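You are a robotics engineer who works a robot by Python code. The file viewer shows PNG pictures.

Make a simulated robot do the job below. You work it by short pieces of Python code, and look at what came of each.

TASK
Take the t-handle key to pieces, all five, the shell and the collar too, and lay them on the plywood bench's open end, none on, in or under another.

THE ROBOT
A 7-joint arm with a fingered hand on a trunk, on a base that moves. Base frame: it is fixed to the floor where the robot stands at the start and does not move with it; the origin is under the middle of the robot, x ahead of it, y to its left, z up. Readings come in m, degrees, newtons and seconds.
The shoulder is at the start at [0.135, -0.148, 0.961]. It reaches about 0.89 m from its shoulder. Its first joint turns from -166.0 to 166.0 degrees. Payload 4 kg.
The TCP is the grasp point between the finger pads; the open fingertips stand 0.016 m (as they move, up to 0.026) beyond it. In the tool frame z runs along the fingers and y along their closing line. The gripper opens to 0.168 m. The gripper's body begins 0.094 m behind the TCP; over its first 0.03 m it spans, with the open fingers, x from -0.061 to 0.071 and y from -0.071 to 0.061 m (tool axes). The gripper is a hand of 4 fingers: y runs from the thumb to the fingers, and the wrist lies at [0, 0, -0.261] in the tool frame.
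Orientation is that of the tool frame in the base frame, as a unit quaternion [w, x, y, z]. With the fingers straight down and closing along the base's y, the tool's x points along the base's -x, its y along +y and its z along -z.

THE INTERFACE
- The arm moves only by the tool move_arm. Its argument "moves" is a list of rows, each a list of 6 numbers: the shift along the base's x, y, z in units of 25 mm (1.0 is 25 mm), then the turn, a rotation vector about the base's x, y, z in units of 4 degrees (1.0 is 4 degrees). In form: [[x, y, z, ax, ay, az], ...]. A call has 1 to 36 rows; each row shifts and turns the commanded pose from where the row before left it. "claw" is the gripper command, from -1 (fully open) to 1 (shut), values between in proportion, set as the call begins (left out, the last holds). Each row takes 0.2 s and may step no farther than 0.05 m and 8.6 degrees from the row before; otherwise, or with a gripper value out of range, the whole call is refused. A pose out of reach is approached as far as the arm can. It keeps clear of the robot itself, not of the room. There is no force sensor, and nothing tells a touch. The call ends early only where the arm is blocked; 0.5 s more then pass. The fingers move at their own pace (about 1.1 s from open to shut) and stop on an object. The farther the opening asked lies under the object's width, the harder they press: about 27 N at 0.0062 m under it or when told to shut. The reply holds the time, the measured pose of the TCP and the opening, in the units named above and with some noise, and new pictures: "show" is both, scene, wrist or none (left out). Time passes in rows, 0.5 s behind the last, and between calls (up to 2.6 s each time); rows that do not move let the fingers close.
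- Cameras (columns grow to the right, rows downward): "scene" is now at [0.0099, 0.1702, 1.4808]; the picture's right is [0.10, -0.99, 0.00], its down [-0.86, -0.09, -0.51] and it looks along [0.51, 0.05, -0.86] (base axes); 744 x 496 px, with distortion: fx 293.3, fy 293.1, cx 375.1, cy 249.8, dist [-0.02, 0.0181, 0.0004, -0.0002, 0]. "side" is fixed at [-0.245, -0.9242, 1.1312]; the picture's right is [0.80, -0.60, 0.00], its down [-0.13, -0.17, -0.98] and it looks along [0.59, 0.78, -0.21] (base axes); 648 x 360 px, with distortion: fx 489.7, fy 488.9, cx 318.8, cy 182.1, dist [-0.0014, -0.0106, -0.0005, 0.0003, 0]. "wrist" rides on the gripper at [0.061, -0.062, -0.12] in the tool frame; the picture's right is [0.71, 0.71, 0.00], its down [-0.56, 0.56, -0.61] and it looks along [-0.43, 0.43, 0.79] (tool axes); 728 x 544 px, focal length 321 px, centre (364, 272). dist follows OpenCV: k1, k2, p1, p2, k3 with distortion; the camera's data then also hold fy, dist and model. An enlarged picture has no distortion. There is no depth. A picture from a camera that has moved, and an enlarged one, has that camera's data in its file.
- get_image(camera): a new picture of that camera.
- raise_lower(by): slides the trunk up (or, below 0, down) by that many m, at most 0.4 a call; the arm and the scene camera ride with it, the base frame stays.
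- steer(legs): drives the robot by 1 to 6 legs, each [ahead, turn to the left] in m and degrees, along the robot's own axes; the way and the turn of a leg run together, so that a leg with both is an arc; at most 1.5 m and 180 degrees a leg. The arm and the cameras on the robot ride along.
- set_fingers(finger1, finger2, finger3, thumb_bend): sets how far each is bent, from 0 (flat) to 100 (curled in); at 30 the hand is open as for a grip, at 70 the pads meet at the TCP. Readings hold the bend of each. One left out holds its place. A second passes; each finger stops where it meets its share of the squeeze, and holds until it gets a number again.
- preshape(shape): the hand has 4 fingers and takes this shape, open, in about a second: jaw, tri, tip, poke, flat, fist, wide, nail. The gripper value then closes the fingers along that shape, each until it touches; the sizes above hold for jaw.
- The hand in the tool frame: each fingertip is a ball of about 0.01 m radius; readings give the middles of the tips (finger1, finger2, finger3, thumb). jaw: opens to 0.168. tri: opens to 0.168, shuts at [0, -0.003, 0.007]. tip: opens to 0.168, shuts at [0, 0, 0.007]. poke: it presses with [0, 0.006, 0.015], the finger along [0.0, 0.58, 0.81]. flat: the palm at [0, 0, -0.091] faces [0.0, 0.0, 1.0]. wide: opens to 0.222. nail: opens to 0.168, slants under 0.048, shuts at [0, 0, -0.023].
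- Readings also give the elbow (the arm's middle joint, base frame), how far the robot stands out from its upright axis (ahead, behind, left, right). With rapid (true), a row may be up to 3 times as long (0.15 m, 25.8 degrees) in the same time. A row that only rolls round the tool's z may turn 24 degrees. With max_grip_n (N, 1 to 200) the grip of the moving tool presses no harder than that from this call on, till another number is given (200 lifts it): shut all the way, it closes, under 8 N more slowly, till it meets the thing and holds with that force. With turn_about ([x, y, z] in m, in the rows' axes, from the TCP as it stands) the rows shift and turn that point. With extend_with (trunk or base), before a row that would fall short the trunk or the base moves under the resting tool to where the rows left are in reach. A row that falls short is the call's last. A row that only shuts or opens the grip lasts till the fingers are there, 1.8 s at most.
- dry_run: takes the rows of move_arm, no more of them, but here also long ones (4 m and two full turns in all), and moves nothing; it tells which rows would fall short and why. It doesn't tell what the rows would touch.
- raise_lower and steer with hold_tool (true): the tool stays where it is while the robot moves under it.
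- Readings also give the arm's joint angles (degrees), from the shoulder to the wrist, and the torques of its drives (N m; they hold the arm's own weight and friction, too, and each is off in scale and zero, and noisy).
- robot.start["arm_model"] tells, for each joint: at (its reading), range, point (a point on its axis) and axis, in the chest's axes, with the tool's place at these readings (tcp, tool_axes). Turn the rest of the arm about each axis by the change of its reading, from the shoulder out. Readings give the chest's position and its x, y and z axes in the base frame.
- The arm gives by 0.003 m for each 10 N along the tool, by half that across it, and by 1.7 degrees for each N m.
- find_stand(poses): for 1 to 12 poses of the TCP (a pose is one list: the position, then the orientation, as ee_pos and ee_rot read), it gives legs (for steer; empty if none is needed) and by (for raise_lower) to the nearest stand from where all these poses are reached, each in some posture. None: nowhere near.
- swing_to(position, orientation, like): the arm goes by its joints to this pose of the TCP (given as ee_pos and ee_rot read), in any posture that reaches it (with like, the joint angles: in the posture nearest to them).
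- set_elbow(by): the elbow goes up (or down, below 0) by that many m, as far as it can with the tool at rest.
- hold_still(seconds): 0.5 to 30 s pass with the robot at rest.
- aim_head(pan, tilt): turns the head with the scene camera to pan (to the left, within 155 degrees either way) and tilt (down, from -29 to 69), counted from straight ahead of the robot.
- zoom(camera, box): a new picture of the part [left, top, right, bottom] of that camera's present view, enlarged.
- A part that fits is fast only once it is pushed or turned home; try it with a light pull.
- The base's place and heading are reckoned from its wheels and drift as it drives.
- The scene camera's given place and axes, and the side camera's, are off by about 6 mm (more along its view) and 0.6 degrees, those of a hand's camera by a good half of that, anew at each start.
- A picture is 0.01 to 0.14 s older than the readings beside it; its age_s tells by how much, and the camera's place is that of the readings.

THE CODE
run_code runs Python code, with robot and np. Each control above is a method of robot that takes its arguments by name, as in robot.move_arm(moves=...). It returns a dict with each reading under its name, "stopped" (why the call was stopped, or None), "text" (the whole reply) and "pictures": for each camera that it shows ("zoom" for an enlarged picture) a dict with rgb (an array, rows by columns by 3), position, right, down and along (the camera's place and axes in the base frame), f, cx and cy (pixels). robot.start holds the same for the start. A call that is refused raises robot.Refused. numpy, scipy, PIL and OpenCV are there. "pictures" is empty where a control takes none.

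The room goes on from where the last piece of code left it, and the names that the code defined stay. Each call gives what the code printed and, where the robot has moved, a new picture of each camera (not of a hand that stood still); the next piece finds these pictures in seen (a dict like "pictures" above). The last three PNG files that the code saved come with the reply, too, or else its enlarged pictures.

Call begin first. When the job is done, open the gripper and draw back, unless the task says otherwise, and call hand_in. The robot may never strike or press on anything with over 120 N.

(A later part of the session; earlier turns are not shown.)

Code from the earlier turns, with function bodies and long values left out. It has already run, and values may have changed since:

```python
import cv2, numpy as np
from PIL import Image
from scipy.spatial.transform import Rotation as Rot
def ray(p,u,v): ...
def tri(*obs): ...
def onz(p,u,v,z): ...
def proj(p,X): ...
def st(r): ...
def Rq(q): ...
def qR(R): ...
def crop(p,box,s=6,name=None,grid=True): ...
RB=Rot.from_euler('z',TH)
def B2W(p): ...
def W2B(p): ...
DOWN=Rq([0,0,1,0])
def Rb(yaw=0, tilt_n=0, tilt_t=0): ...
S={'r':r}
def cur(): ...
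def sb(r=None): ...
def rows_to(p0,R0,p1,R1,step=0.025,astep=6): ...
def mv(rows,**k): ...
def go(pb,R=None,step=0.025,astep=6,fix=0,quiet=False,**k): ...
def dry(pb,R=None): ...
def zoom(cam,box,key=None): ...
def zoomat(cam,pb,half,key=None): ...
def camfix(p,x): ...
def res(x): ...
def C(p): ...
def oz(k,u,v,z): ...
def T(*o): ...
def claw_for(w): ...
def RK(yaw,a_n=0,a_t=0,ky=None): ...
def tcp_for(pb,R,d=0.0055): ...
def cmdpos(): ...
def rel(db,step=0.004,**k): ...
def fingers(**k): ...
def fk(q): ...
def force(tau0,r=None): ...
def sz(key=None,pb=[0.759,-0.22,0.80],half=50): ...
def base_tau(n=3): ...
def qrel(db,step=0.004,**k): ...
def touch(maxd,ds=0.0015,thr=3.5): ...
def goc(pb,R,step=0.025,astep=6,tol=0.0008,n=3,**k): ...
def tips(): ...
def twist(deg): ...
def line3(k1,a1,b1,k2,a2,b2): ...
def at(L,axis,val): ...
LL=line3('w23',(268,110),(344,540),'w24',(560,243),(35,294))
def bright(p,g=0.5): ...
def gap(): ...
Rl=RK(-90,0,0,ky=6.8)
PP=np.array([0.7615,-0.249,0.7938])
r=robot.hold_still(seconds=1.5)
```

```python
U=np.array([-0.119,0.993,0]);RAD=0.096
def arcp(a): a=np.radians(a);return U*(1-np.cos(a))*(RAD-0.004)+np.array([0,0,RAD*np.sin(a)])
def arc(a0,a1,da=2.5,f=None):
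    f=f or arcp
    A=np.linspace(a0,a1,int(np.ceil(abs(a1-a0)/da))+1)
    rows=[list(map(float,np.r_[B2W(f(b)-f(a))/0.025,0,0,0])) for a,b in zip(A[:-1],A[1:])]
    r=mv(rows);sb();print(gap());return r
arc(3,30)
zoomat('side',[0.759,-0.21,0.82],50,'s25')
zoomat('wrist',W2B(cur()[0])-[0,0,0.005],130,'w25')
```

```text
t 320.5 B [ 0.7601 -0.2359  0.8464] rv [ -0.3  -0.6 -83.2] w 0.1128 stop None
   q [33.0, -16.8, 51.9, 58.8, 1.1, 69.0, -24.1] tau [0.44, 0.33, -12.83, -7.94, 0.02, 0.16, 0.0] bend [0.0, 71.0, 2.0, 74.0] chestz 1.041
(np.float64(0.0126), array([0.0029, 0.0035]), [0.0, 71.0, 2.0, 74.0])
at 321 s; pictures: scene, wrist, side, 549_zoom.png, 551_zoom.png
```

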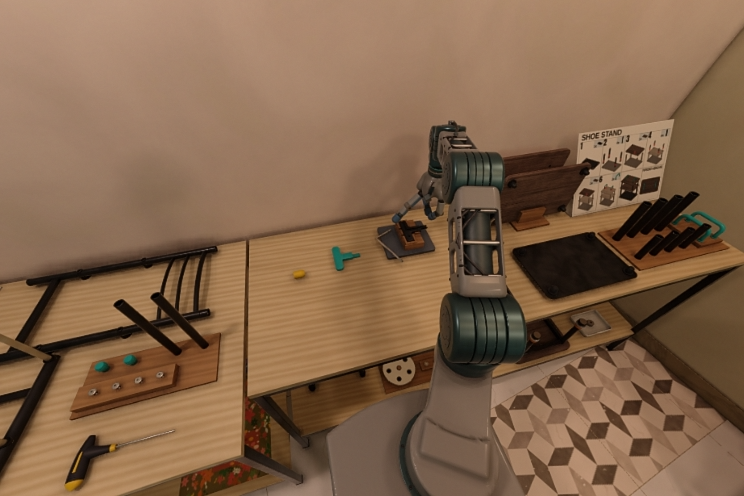

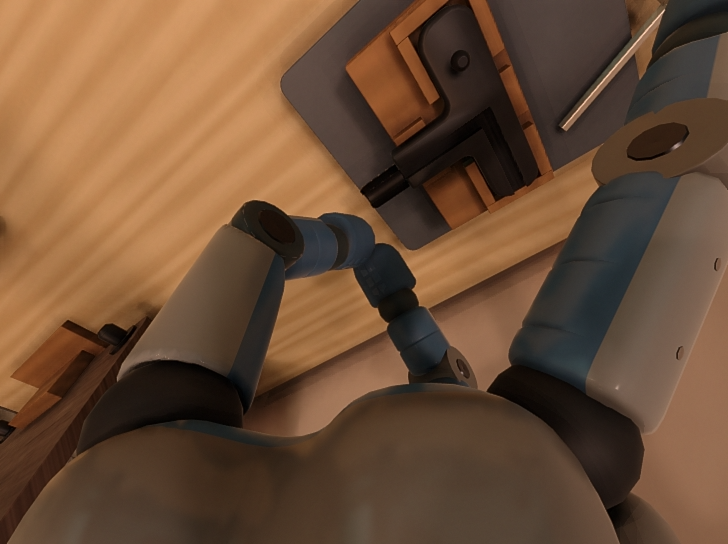

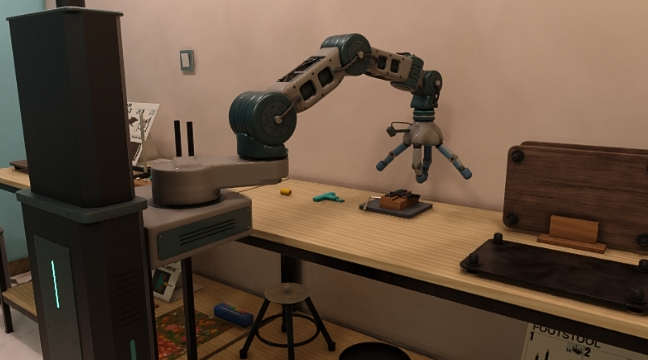

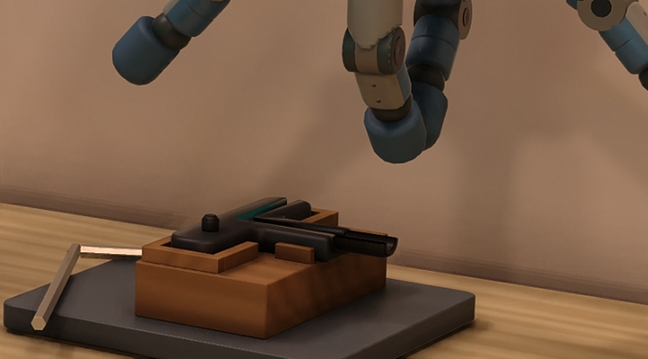

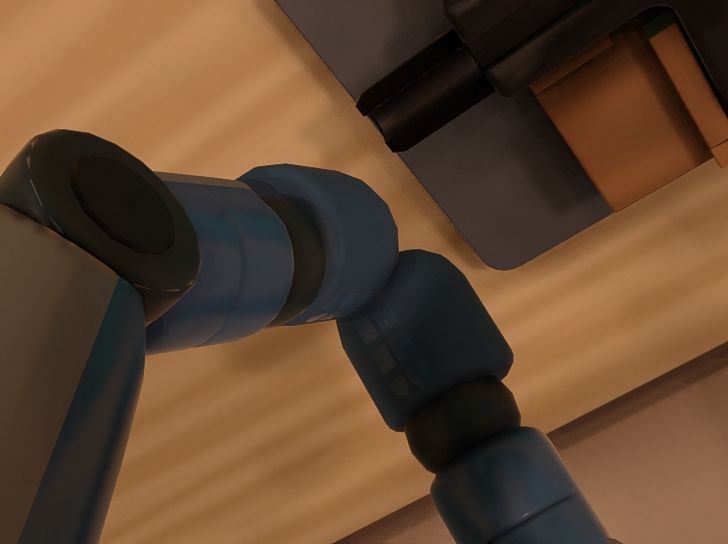

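```python
r=go([0.75,-0.2,0.87],Rb(-90),astep=8)
r=robot.preshape(shape='jaw');S['r']=r
zoomat('side',[0.72,-0.12,0.765],50,'s26')
r=go([0.71,-0.10,0.85],Rb(-135),astep=8)
zoomat('wrist',[0.72,-0.10,0.755],190,'w26')
r=go([0.70,-0.10,0.85],Rb(-45),astep=8)
zoomat('wrist',[0.72,-0.10,0.755],190,'w27')
```

```text
t 321.5 B [ 0.7528 -0.201   0.8701] rv [  0.2   0.2 -89.8] w 0.1128 stop None
   q [31.7, -18.1, 45.4, 65.6, -0.9, 69.0, -13.1] tau [0.85, 0.65, -12.41, -8.02, -0.22, 0.18, 0.06] bend [0.0, 71.0, 2.0, 74.0] chestz 1.041
t 324.0 B [ 0.7085 -0.098   0.848 ] rv [  -0.2   -0.6 -135.4] w 0.1671 stop None
   q [23.8, -20.0, 32.2, 92.8, 0.8, 55.0, 41.0] tau [0.79, 0.42, -10.63, -7.45, -0.26, 0.21, 0.01] bend [30.0, 30.0, 30.0, 30.0] chestz 1.041
t 326.9 B [ 0.6992 -0.1005  0.8538] rv [ -0.2   0.  -44.7] w 0.1671 stop None
   q [35.1, -34.5, 33.0, 90.4, 0.3, 56.7, -46.1] tau [1.19, -0.02, -10.61, -7.02, 0.07, -0.07, 0.07] bend [30.0, 30.0, 30.0, 30.0] chestz 1.0404
at 327 s; pictures: scene, wrist, side, 556_zoom.png, 559_zoom.png, 562_zoom.png
```

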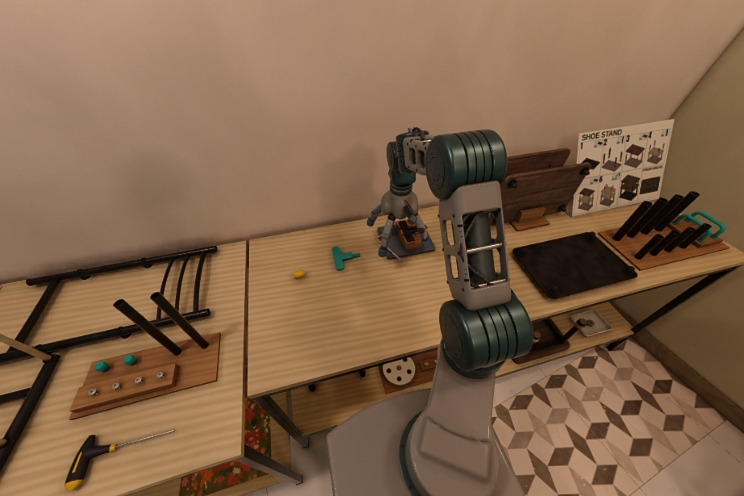

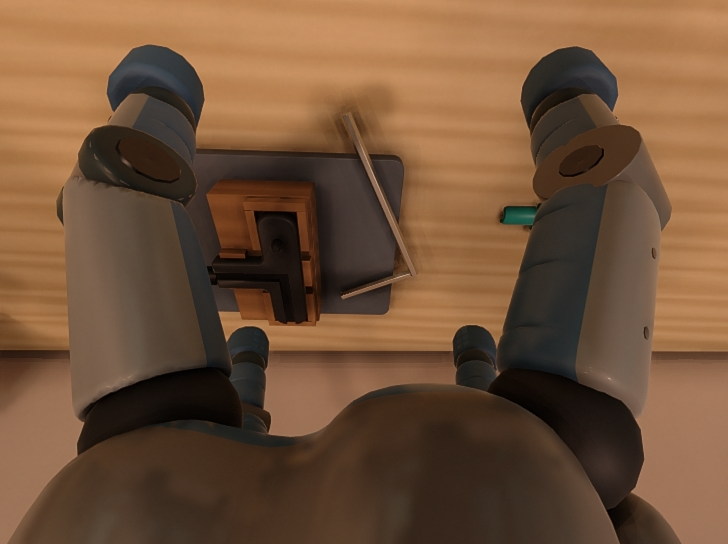

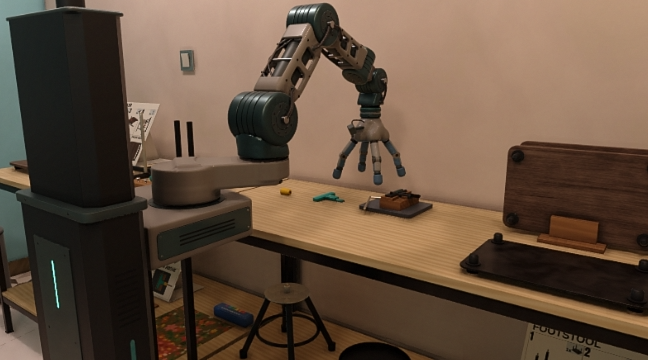

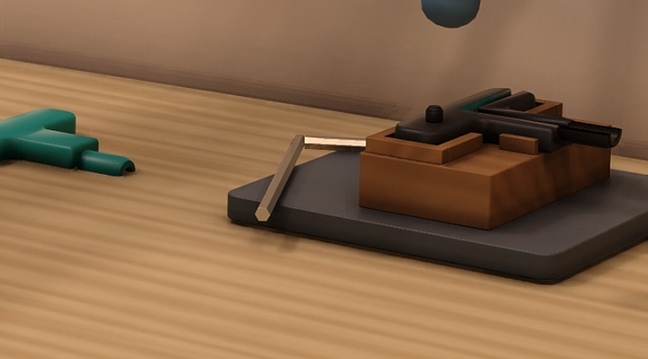

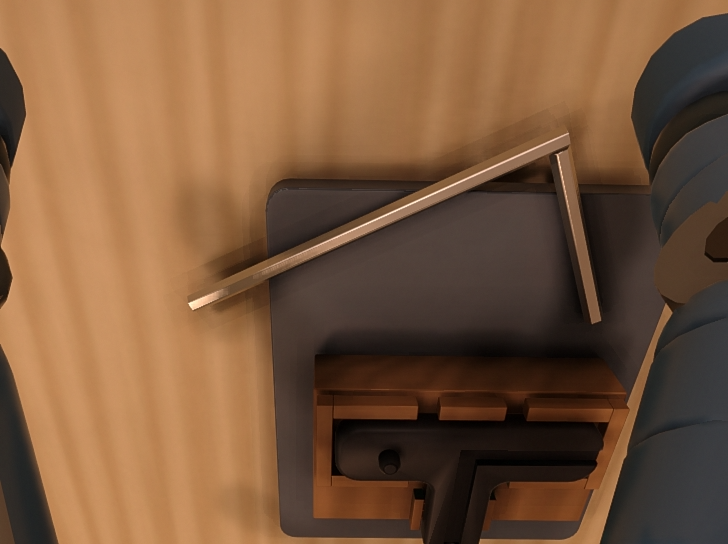

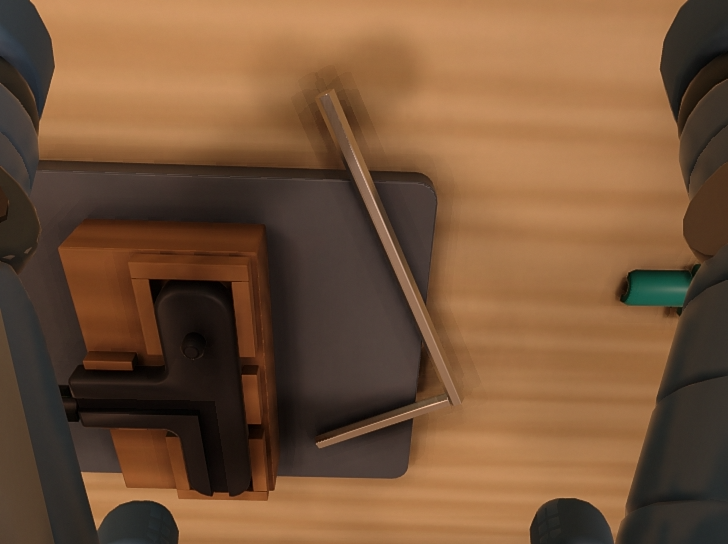

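```python
print('tip',T(('w26',191,301),('w27',325,93)),'corner',T(('w26',568,140),('w27',458,402)),'short',T(('w26',595,320),('w27',318,443)))
for n,k,u,v in [('tip','w26',191,301),('tip','w27',325,93),('corner','w26',568,140),('corner','w27',458,402),('short','w26',595,320),('short','w27',318,443),('teal','w27',624,288)]: print(n,oz(k,u,v,0.7578))
print('plate',oz('w26',269,260,0.7548),oz('w27',428,280,0.7548),oz('w27',300,178,0.7548))
```

```text
tip (array([ 0.6575, -0.1122,  0.7535]), array([0.0002, 0.0002])) corner (array([ 0.7824, -0.0567,  0.7582]), array([0.0005, 0.0005])) short (array([ 0.8082, -0.1194,  0.7564]), array([0.0002, 0.0002]))
tip [ 0.6585 -0.1101  0.7578]
tip [ 0.6568 -0.1122  0.7578]
corner [ 0.7829 -0.0571  0.7578]
corner [ 0.7822 -0.0563  0.7578]
short [ 0.8074 -0.1186  0.7578]
short [ 0.8072 -0.1194  0.7578]
teal [0.7253 0.0023 0.7578]
plate [ 0.6875 -0.0961  0.7548] [ 0.7239 -0.0739  0.7548] [ 0.6847 -0.1218  0.7548]
at 327 s; pictures: none, as the robot has not moved
```

```python
CO=np.array([0.7825,-0.0567,0.7575]);ang0=203.6
def dirv(a): return np.array([np.cos(np.radians(a)),np.sin(np.radians(a)),0])
def Rpull(a,tilt=3):
    return RB*Rot.from_euler('z',a-180,degrees=True)*Rot.from_euler('y',-tilt,degrees=True)*DOWN
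PP=CO+0.1255*dirv(ang0);print(PP)
Rt=Rpull(ang0)
r=go(PP+[0,0,0.09],Rt,astep=8)
r=robot.preshape(shape='tip');S['r']=r
r=mv([[0]*6]*3,claw=claw_for(0.018),max_grip_n=6)
r=goc(PP+[0,0,0.03],Rt,step=0.012);print(tips())
r=goc(tcp_for(PP,Rt,0.0052),Rt,step=0.006,tol=0.0007,n=4);print(tips())
zoomat('side',PP+[0.03,0,0.01],40,'s28')
zoomat('wrist',PP,110,'w28');print(proj(C('w28'),B2W(PP)))
```

```text
[ 0.6675 -0.1069  0.7575]
t 329.2 B [ 0.6668 -0.1079  0.8475] rv [ 0.4 -2.9 23.7] w 0.1671 stop None
   q [45.1, -45.5, 28.5, 99.1, -1.6, 49.7, -112.0] tau [0.85, 0.01, -9.92, -7.14, -0.09, -0.26, -0.05] bend [30.0, 30.0, 30.0, 30.0] chestz 1.0404
t 334.8 B [ 0.6681 -0.1069  0.7873] rv [ 0.5 -2.9 23.7] w 0.0175 stop None
   q [44.7, -45.3, 35.9, 100.8, -1.3, 40.6, -112.2] tau [0.61, 0.17, -10.36, -6.41, 0.03, 0.02, 0.06] bend [5.0, 66.0, 4.0, 66.0] chestz 1.0404
[[ 0.5542 -0.1566  0.793 ]
 [ 0.6615 -0.0892  0.7802]
 [ 0.7812 -0.0575  0.8073]
 [ 0.6759 -0.1232  0.7804]]
t 338.4 B [ 0.666  -0.1077  0.7616] rv [ 0.4 -2.9 23.7] w 0.0173 stop None
   q [46.3, -47.2, 39.7, 100.0, -1.3, 37.6, -112.1] tau [1.07, -0.23, -10.94, -6.06, -0.2, -0.21, 0.07] bend [5.0, 66.0, 4.0, 66.0] chestz 1.0401
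[[ 0.5521 -0.1574  0.7674]
 [ 0.6594 -0.09    0.7545]
 [ 0.7791 -0.0582  0.7815]
 [ 0.6738 -0.1239  0.7548]]
[360.6366 269.3909]
at 338 s; pictures: scene, wrist, side, 575_zoom.png, 577_zoom.png
```

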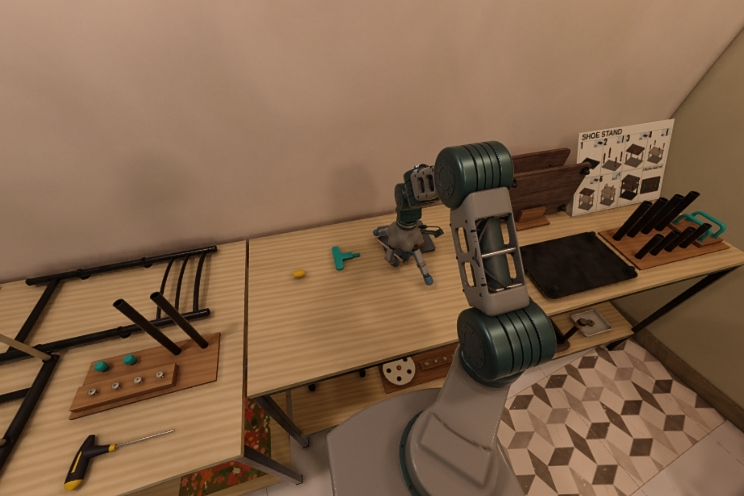

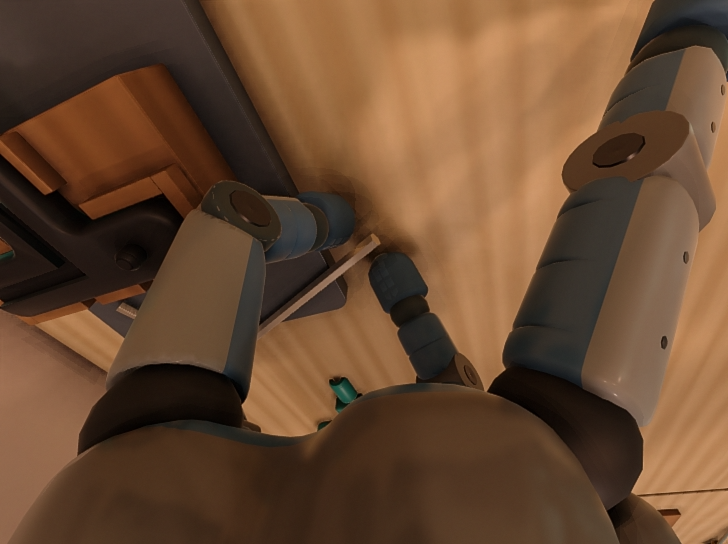

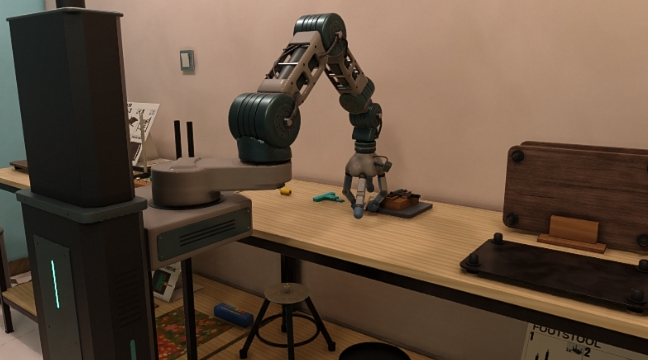

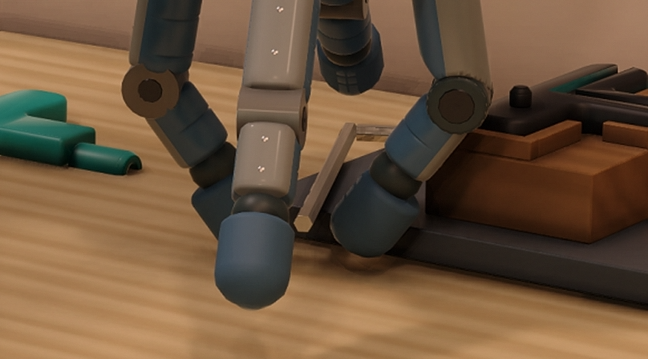

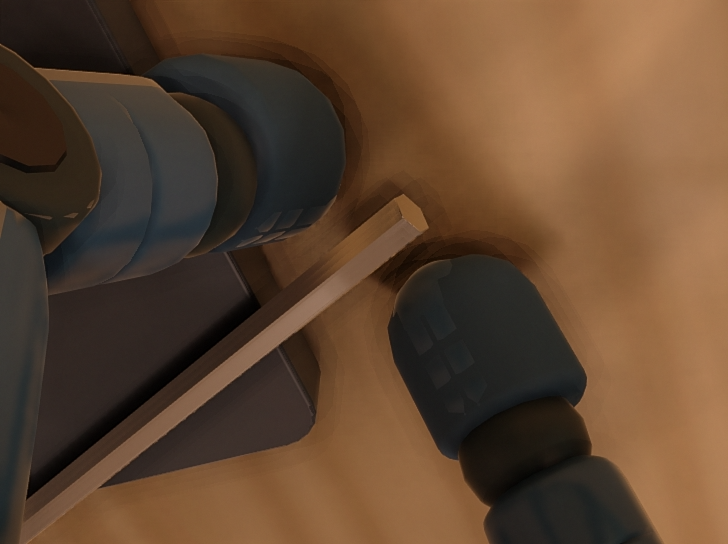

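```python
rel([0.0018,-0.0003,0])
r=robot.set_fingers(finger1=0,finger3=0,finger2=74,thumb_bend=74);S['r']=r
r=robot.hold_still(seconds=1.5);S['r']=r;sb();print(gap(),tips())
zoomat('wrist',PP,110,'w28')
def swing(a0,a1,rad0=0.1255,rad1=0.1255,dz=0,da=2.0):
    n=int(np.ceil(abs(a1-a0)/da));A=np.linspace(a0,a1,n+1);Rr=np.linspace(rad0,rad1,n+1)
    rows=[list(map(float,np.r_[B2W(Rr[i+1]*dirv(A[i+1])-Rr[i]*dirv(A[i])+[0,0,dz/n])/0.025,0,0,(A[i+1]-A[i])/4])) for i in range(n)]
    r=mv(rows);sb();print(gap());return r
swing(ang0,183,dz=0.001)
zoomat('side',PP+[0.05,0.03,0.01],45,'s28')
zoomat('wrist',W2B(cur()[0]),170,'w28')
```

```text
t 338.8 B [ 0.6682 -0.1074  0.7627] rv [ 0.4 -2.9 23.7] w 0.0173 stop None
   q [46.0, -46.9, 40.0, 99.4, -1.3, 37.9, -112.1] tau [0.34, 0.57, -10.58, -6.38, -0.11, 0.01, 0.0] bend [5.0, 66.0, 4.0, 66.0] chestz 1.0401
t 341.6 B [ 0.668  -0.1074  0.7626] rv [ 0.4 -2.9 23.7] w 0.1145 stop None
   q [46.1, -46.9, 40.0, 99.5, -1.3, 37.9, -112.1] tau [0.62, 0.16, -10.86, -6.01, -0.13, -0.1, 0.07] bend [0.0, 69.0, 0.0, 71.0] chestz 1.0401
(np.float64(0.0216), array([0.0065, 0.0055]), [0.0, 69.0, 0.0, 71.0]) [[ 0.5514 -0.1586  0.7729]
 [ 0.6631 -0.0959  0.7561]
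 [ 0.7834 -0.0566  0.7846]
 [ 0.672  -0.1156  0.7571]]
t 344.1 B [ 0.6589 -0.0646  0.7658] rv [ 0.1 -2.9  2.9] w 0.1141 stop None
   q [41.5, -48.3, 36.8, 105.1, 0.4, 35.2, -86.5] tau [0.63, 0.29, -10.35, -6.17, -0.04, 0.06, 0.0] bend [0.0, 68.0, 0.0, 72.0] chestz 1.0401
(np.float64(0.0219), array([0.0059, 0.0055]), [0.0, 68.0, 0.0, 72.0])
at 344 s; pictures: scene, wrist, side, 583_zoom.png, 586_zoom.png, 588_zoom.png
```

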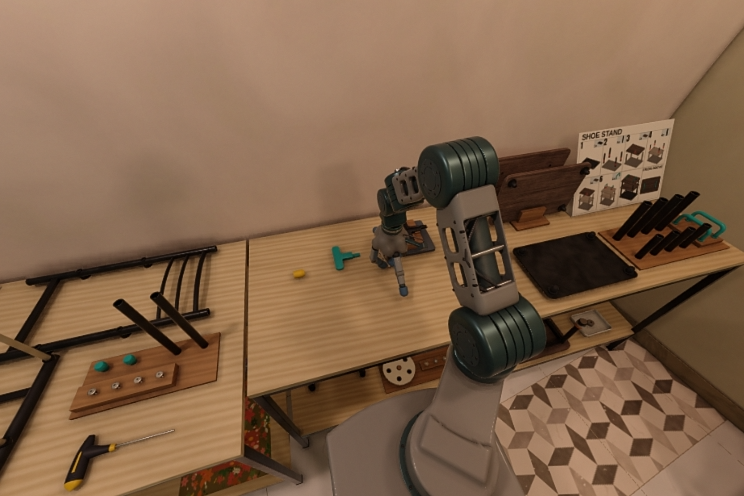

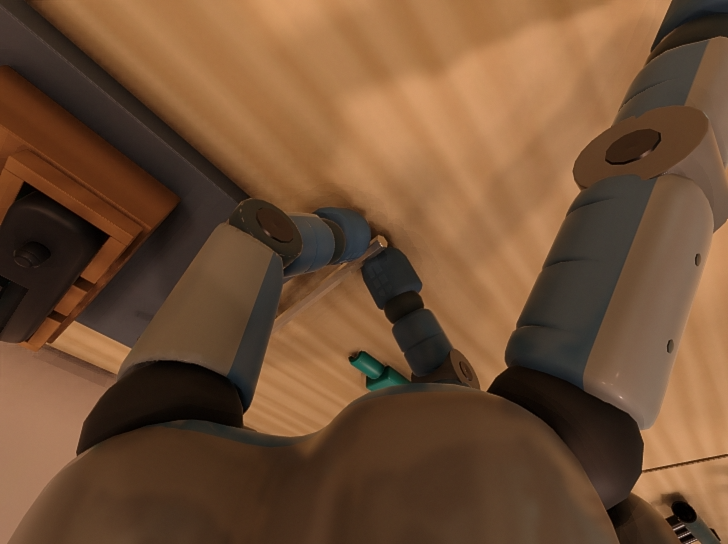

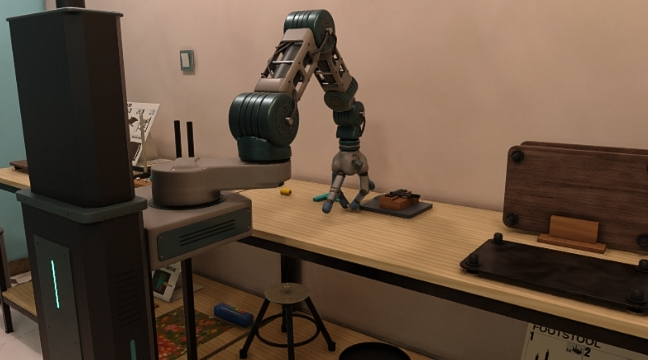

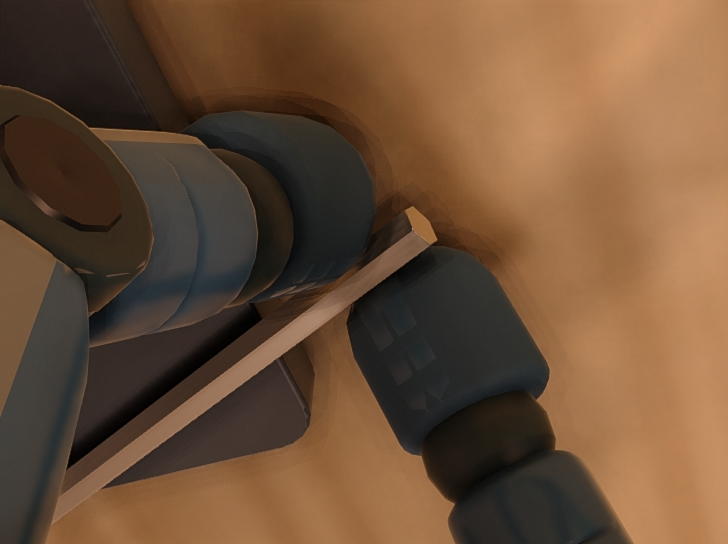

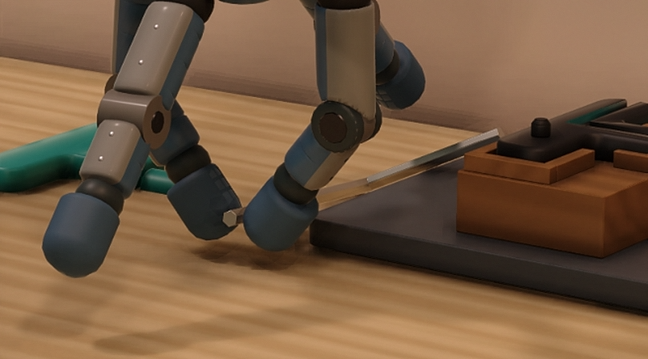

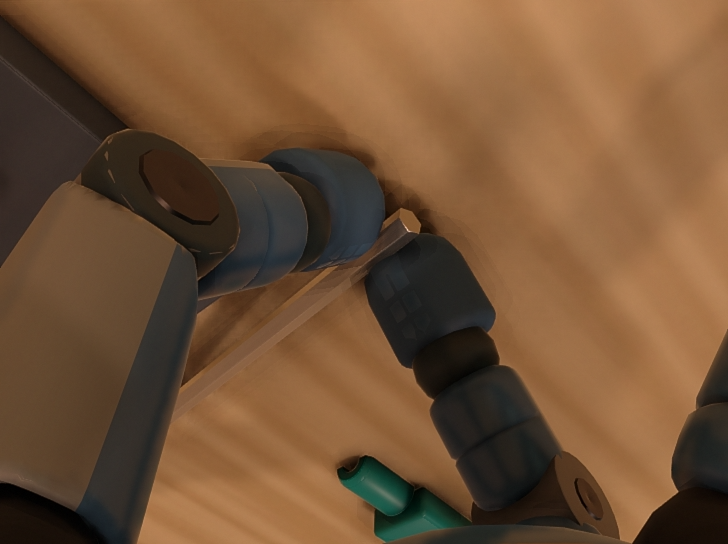

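```python
swing(183,160,rad1=0.135,dz=-0.003)
zoomat('side',PP+[0.05,0.05,0.01],50,'s28')
rel(dirv(155)*0.06,step=0.004);print(gap())
zoomat('side',PP+[0.0,0.08,0.01],55,'s28')
zoomat('wrist',W2B(cur()[0]),170,'w28')
```

```text
t 346.8 B [ 0.6564 -0.0114  0.76  ] rv [ -0.7  -3.  -19.9] w 0.1141 stop None
   q [34.3, -48.0, 36.3, 106.8, 2.3, 34.5, -57.8] tau [0.53, 0.82, -9.81, -6.05, 0.22, 0.08, 0.06] bend [0.0, 68.0, 0.0, 72.0] chestz 1.0401
(np.float64(0.0219), array([0.0059, 0.0055]), [0.0, 68.0, 0.0, 72.0])
t 350.2 B [0.602  0.0146 0.7611] rv [ -0.7  -3.2 -19.7] w 0.1141 stop None
   q [34.5, -54.6, 29.6, 119.4, 2.4, 28.6, -51.4] tau [0.48, 0.15, -8.62, -4.91, -0.06, -0.09, 0.05] bend [0.0, 68.0, 0.0, 72.0] chestz 1.0401
(np.float64(0.0219), array([0.0059, 0.0055]), [0.0, 68.0, 0.0, 72.0])
at 350 s; pictures: scene, wrist, side, 592_zoom.png, 595_zoom.png, 597_zoom.png
```

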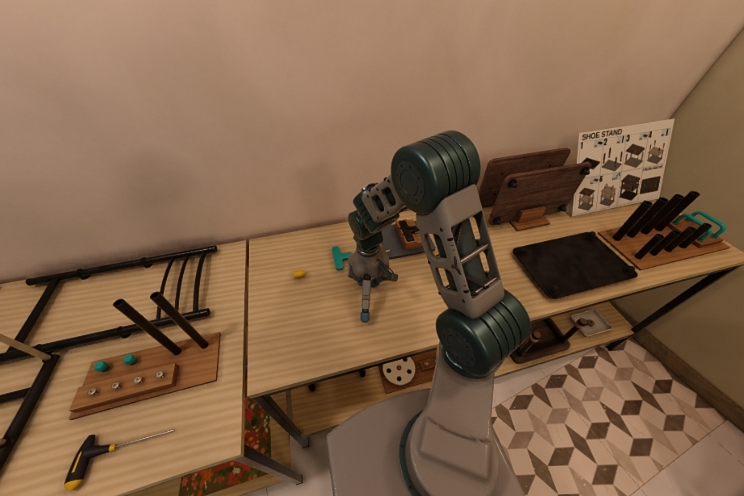

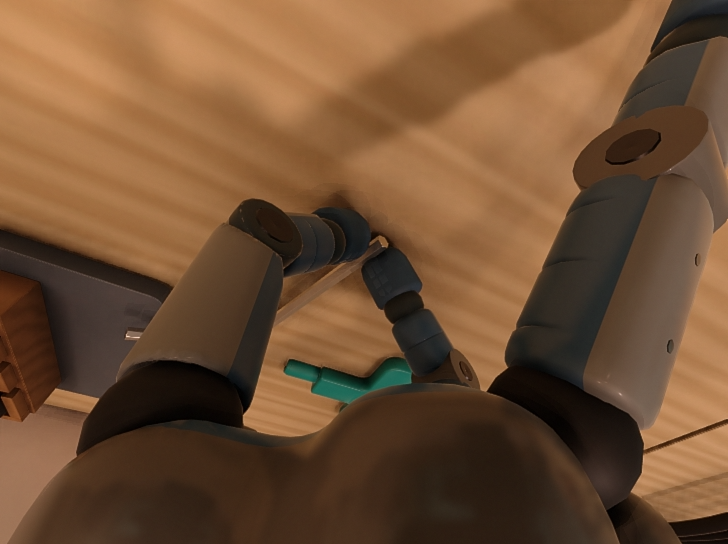

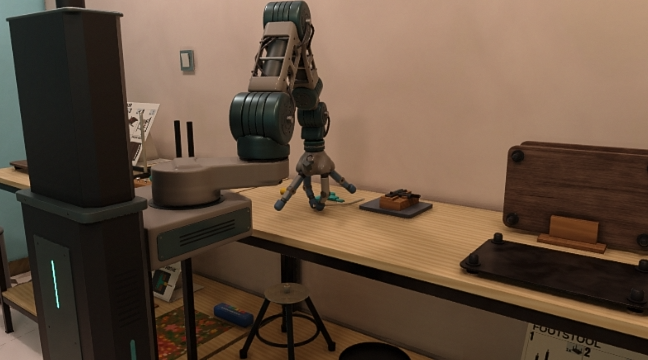

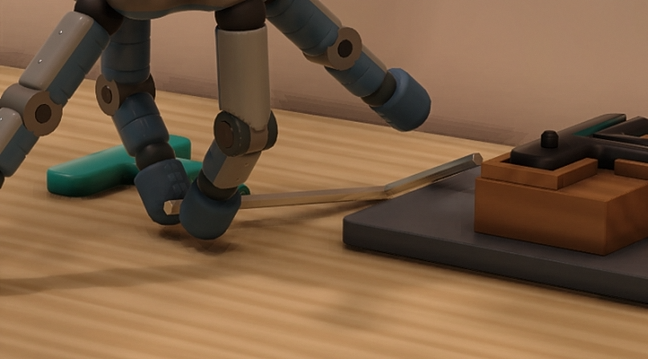

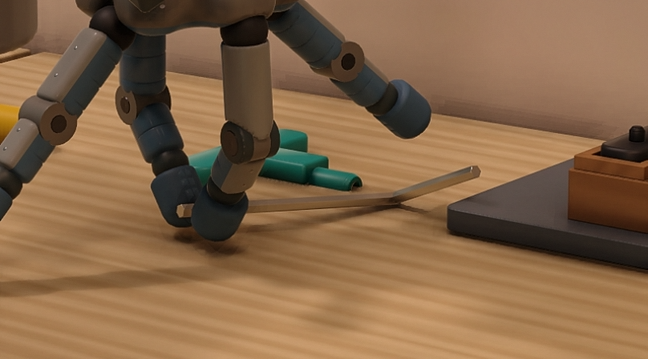

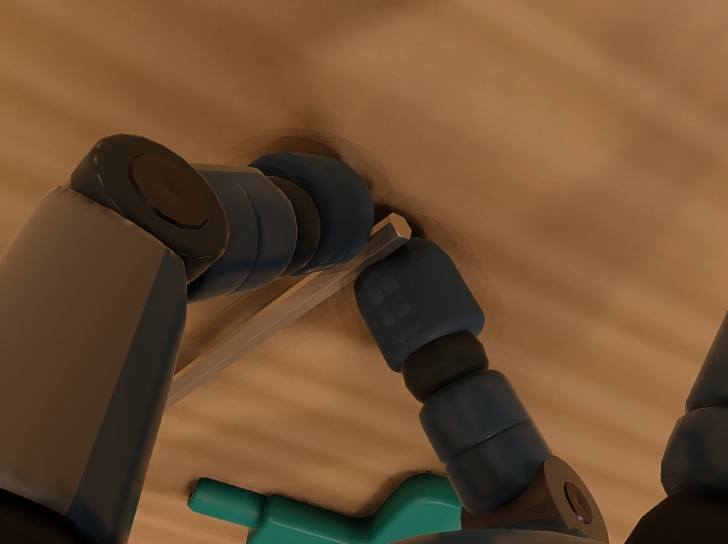

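```python
p0=W2B(cur()[0])
r=go([0.555,0.07,p0[2]],Rpull(140),step=0.005,astep=2);print(gap())
r=go([0.515,0.15,p0[2]-0.001],Rpull(125),step=0.005,astep=2);print(gap(),tips())
zoomat('wrist',W2B(cur()[0]),220,'w28')
```

```text
t 353.5 B [0.5552 0.0706 0.762 ] rv [ -0.9  -2.8 -40.2] w 0.1141 stop None
   q [27.3, -58.2, 25.5, 127.5, 3.0, 26.0, -20.2] tau [0.55, 0.09, -7.64, -4.53, 0.17, -0.06, 0.03] bend [0.0, 68.0, 0.0, 72.0] chestz 1.0401
(np.float64(0.0219), array([0.0059, 0.0055]), [0.0, 68.0, 0.0, 72.0])
t 357.5 B [0.5143 0.1503 0.7594] rv [ -1.4  -2.9 -54.7] w 0.1141 stop None
   q [18.7, -64.3, 25.6, 128.1, 3.4, 26.8, 8.9] tau [0.79, 0.04, -8.2, -4.37, -0.12, -0.04, -0.01] bend [0.0, 68.0, 0.0, 72.0] chestz 1.0402
(np.float64(0.0219), array([0.0059, 0.0055]), [0.0, 68.0, 0.0, 72.0]) [[0.4406 0.2542 0.7691]
 [0.5261 0.1576 0.7536]
 [0.5871 0.0474 0.782 ]
 [0.508  0.1454 0.7539]]
at 358 s; pictures: scene, wrist, side, 602_zoom.png
```

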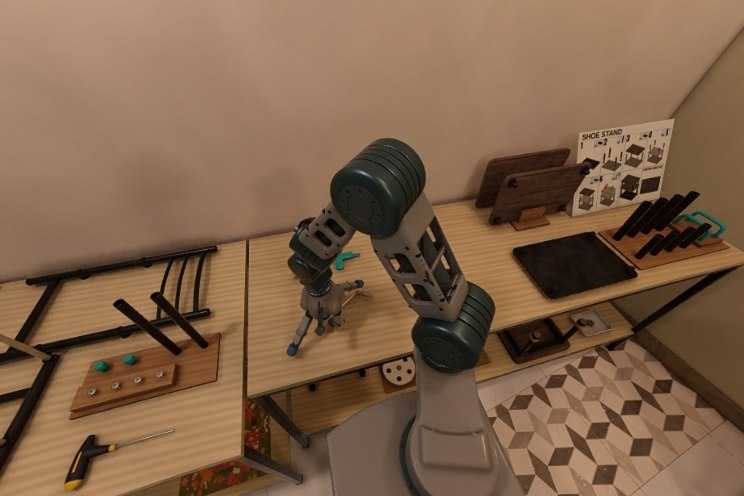

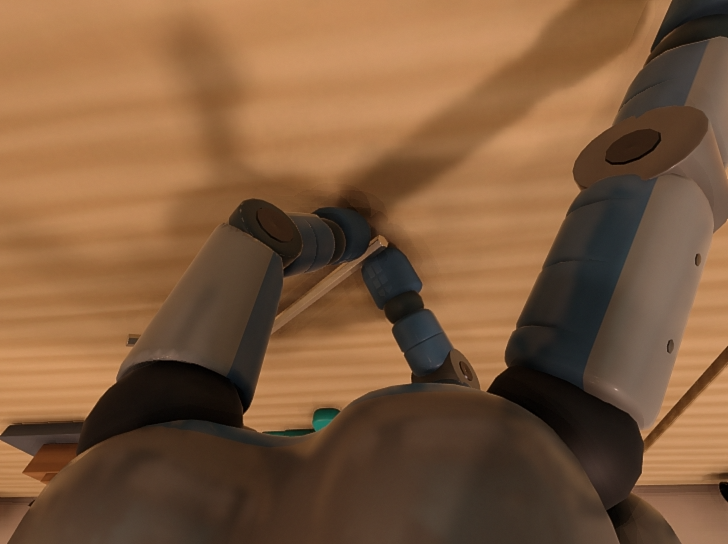

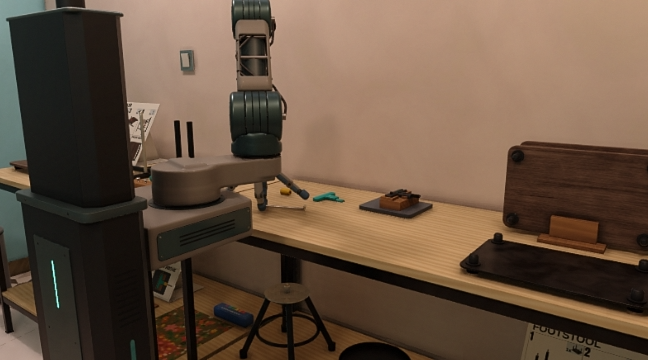

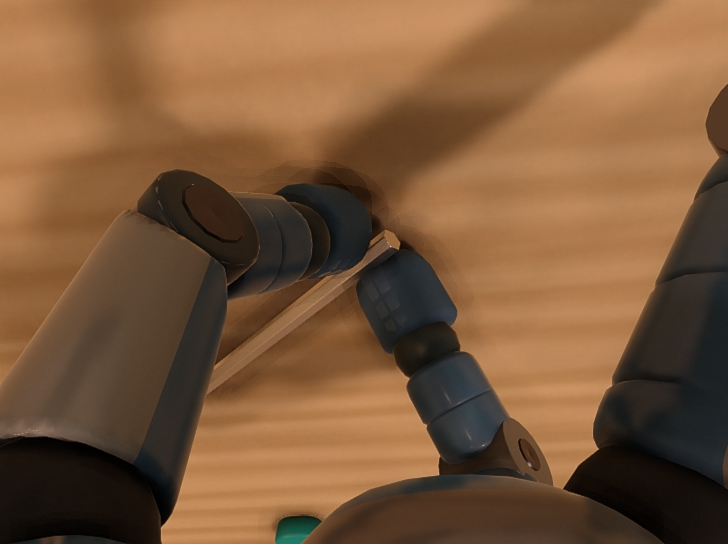

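```python
r=robot.set_fingers(finger1=0,finger3=0,finger2=63,thumb_bend=63);S['r']=r
r=robot.hold_still(seconds=1.0);S['r']=r;print(gap())
rel([0,0,0.09],step=0.012)
r=robot.preshape(shape='jaw');S['r']=r
r=go([0.57,0.07,0.85],Rb(-45),astep=8)
zoomat('wrist',[0.56,0.08,0.745],200,'w29')
zoomat('wrist',[0.59,0.05,0.745],45,'w30')
r=go([0.70,0.26,0.83],Rb(-135),astep=8)
zoomat('wrist',[0.70,0.215,0.755],50,'w31')
```

```text
(np.float64(0.0472), array([0.0073, 0.0062]), [0.0, 63.0, 0.0, 63.0])
t 361.9 B [0.514  0.1481 0.8483] rv [ -1.4  -2.8 -54.7] w 0.1204 stop None
   q [18.6, -64.0, 9.8, 126.6, 4.2, 44.0, 7.3] tau [0.38, 0.36, -6.36, -6.54, 0.07, 0.02, 0.02] bend [0.0, 63.0, 0.0, 63.0] chestz 1.0402
t 364.1 B [0.5706 0.0703 0.8509] rv [ -0.1   0.1 -45.3] w 0.1679 stop None
   q [28.3, -55.2, 14.0, 120.1, -0.2, 46.0, -17.5] tau [0.44, -0.19, -7.64, -6.24, 0.03, 0.01, 0.06] bend [30.0, 30.0, 30.0, 30.0] chestz 1.0402
t 367.0 B [0.6995 0.2624 0.8305] rv [  -0.1    0.  -135.4] w 0.1679 stop None
   q [-3.1, -29.0, 44.5, 75.3, 0.0, 60.3, 77.5] tau [0.84, -0.25, -12.22, -7.27, -0.05, -0.08, -0.02] bend [30.0, 30.0, 30.0, 30.0] chestz 1.0406
at 367 s; pictures: scene, wrist, side, 610_zoom.png, 612_zoom.png, 615_zoom.png
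```

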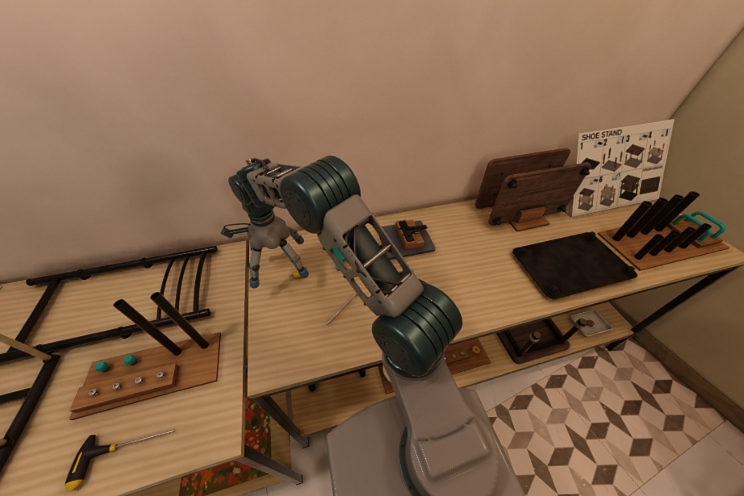

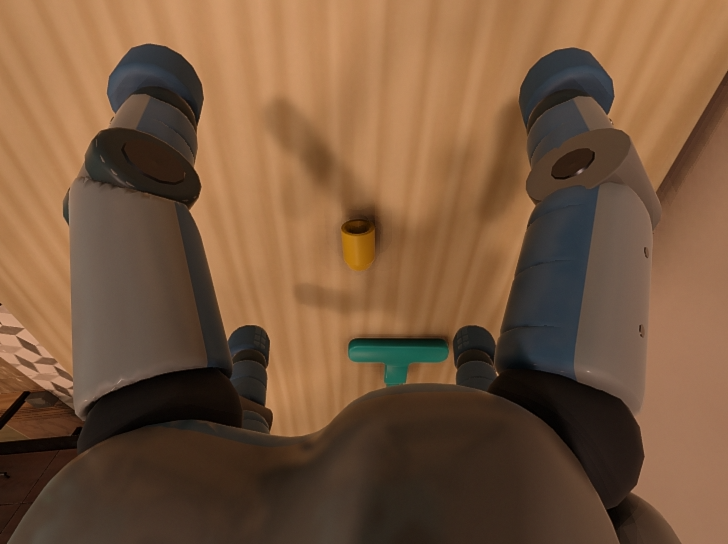

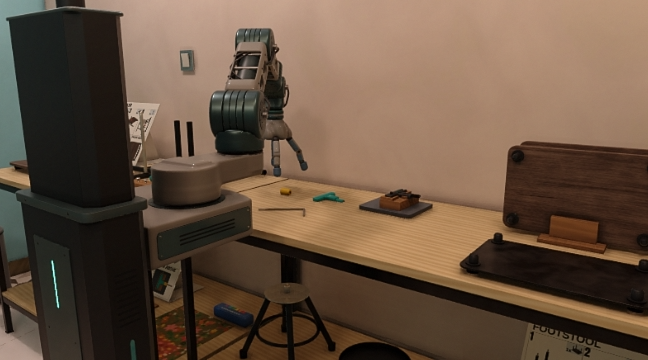

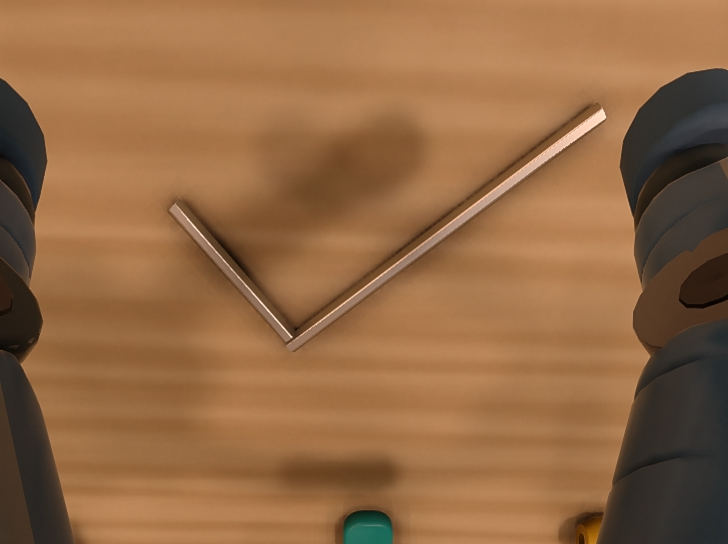

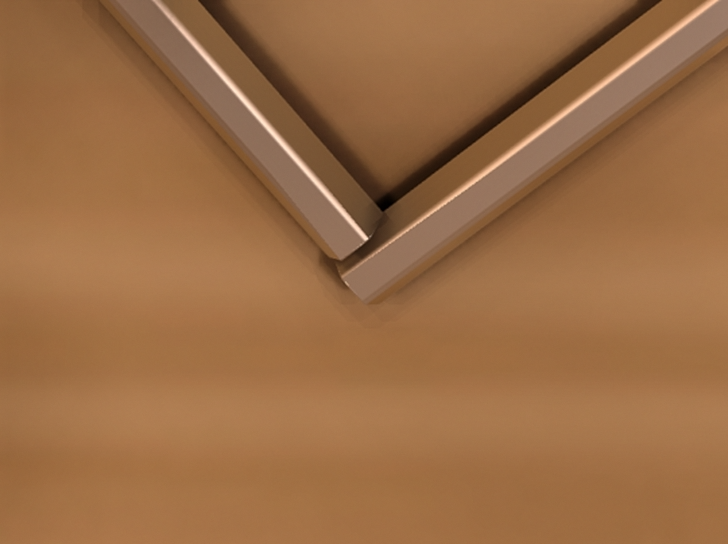

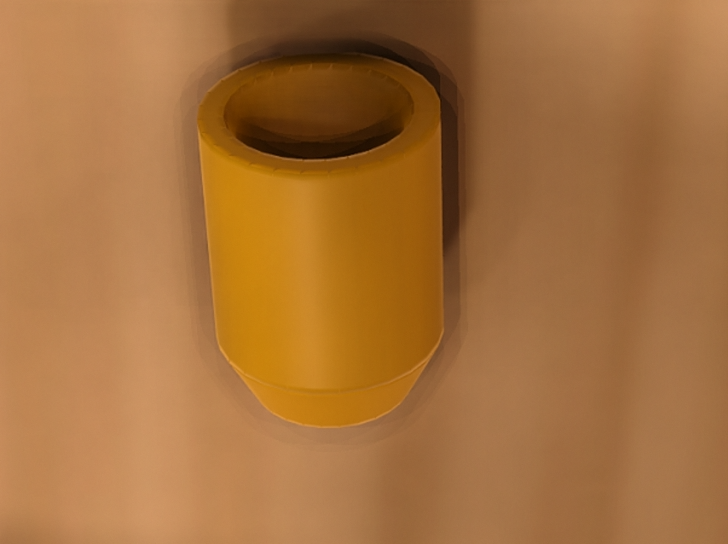

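```python
Rv=Rb(-135,-38,0)
dry([0.70,0.275,0.825],Rv)
r=go([0.70,0.275,0.825],Rv,astep=5)
a=zoomat('wrist',[0.70,0.22,0.755],40,'c1')
r=go([0.70,0.2,0.88],Rb(-135),astep=6)
r=go([0.76,-0.18,0.835],Rb(-135),step=0.03)
b=zoomat('wrist',[0.76,-0.18,0.79],130,'w32')
r=go([0.755,-0.18,0.83],Rb(-45),astep=8)
c=zoomat('wrist',[0.76,-0.18,0.79],130,'w33')
Image.fromarray(bright(a,0.6)).save('a.png');Image.fromarray(bright(b)).save('b.png');Image.fromarray(bright(c)).save('c.png')
```

```text
would fall short: row 3, 4, 5 (row 3: the arm can't take that pose from this posture; short by 0.002 m and 5.0 degrees; no clear posture reaches the last pose from here; it does with the base 0.2 m ahead and 0.0 to the left; it does with the tool turned by [13.0, -5.0, 7.0] degrees about the base axes; with extend_with the robot looks for a place from which the rows are in reach)
fingertips at the last pose, as now bent (base frame): [[0.645, 0.523, 0.779], [0.674, 0.424, 0.86], [0.548, 0.387, 0.86], [0.518, 0.486, 0.779]]
t 368.5 B [0.6988 0.2669 0.8273] rv [  -8.9  -22.1 -133.4] w 0.1679 stop None
   q [-31.3, -7.8, 61.7, 49.6, 57.5, 72.9, 29.3] tau [0.55, 0.3, -13.21, -6.62, 0.68, -0.25, -0.03] bend [30.0, 30.0, 30.0, 30.0] chestz 1.0398
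t 370.0 B [0.6986 0.2012 0.878 ] rv [  -0.    -0.3 -135.3] w 0.1679 stop None
   q [-23.0, 4.5, 31.4, 87.0, 0.6, 61.7, 63.1] tau [0.98, 0.56, -10.37, -7.79, -0.26, 0.16, 0.08] bend [30.0, 30.0, 30.0, 30.0] chestz 1.0398
t 373.0 B [ 0.7615 -0.1817  0.8384] rv [  -0.2    0.3 -134.9] w 0.1679 stop None
   q [7.7, 11.1, 47.7, 67.5, 0.0, 64.9, 26.0] tau [0.68, 0.2, -12.85, -7.53, 0.02, -0.02, -0.04] bend [30.0, 30.0, 30.0, 30.0] chestz 1.0398
t 375.9 B [ 0.7551 -0.1773  0.8295] rv [  0.4   0.4 -44.7] w 0.1679 stop None
   q [18.0, -2.6, 46.2, 72.2, -0.5, 61.9, -60.4] tau [0.57, 0.27, -12.14, -7.42, 0.05, 0.05, 0.06] bend [30.0, 30.0, 30.0, 30.0] chestz 1.0398
at 376 s; pictures: scene, wrist, side, a.png, b.png, c.png
```

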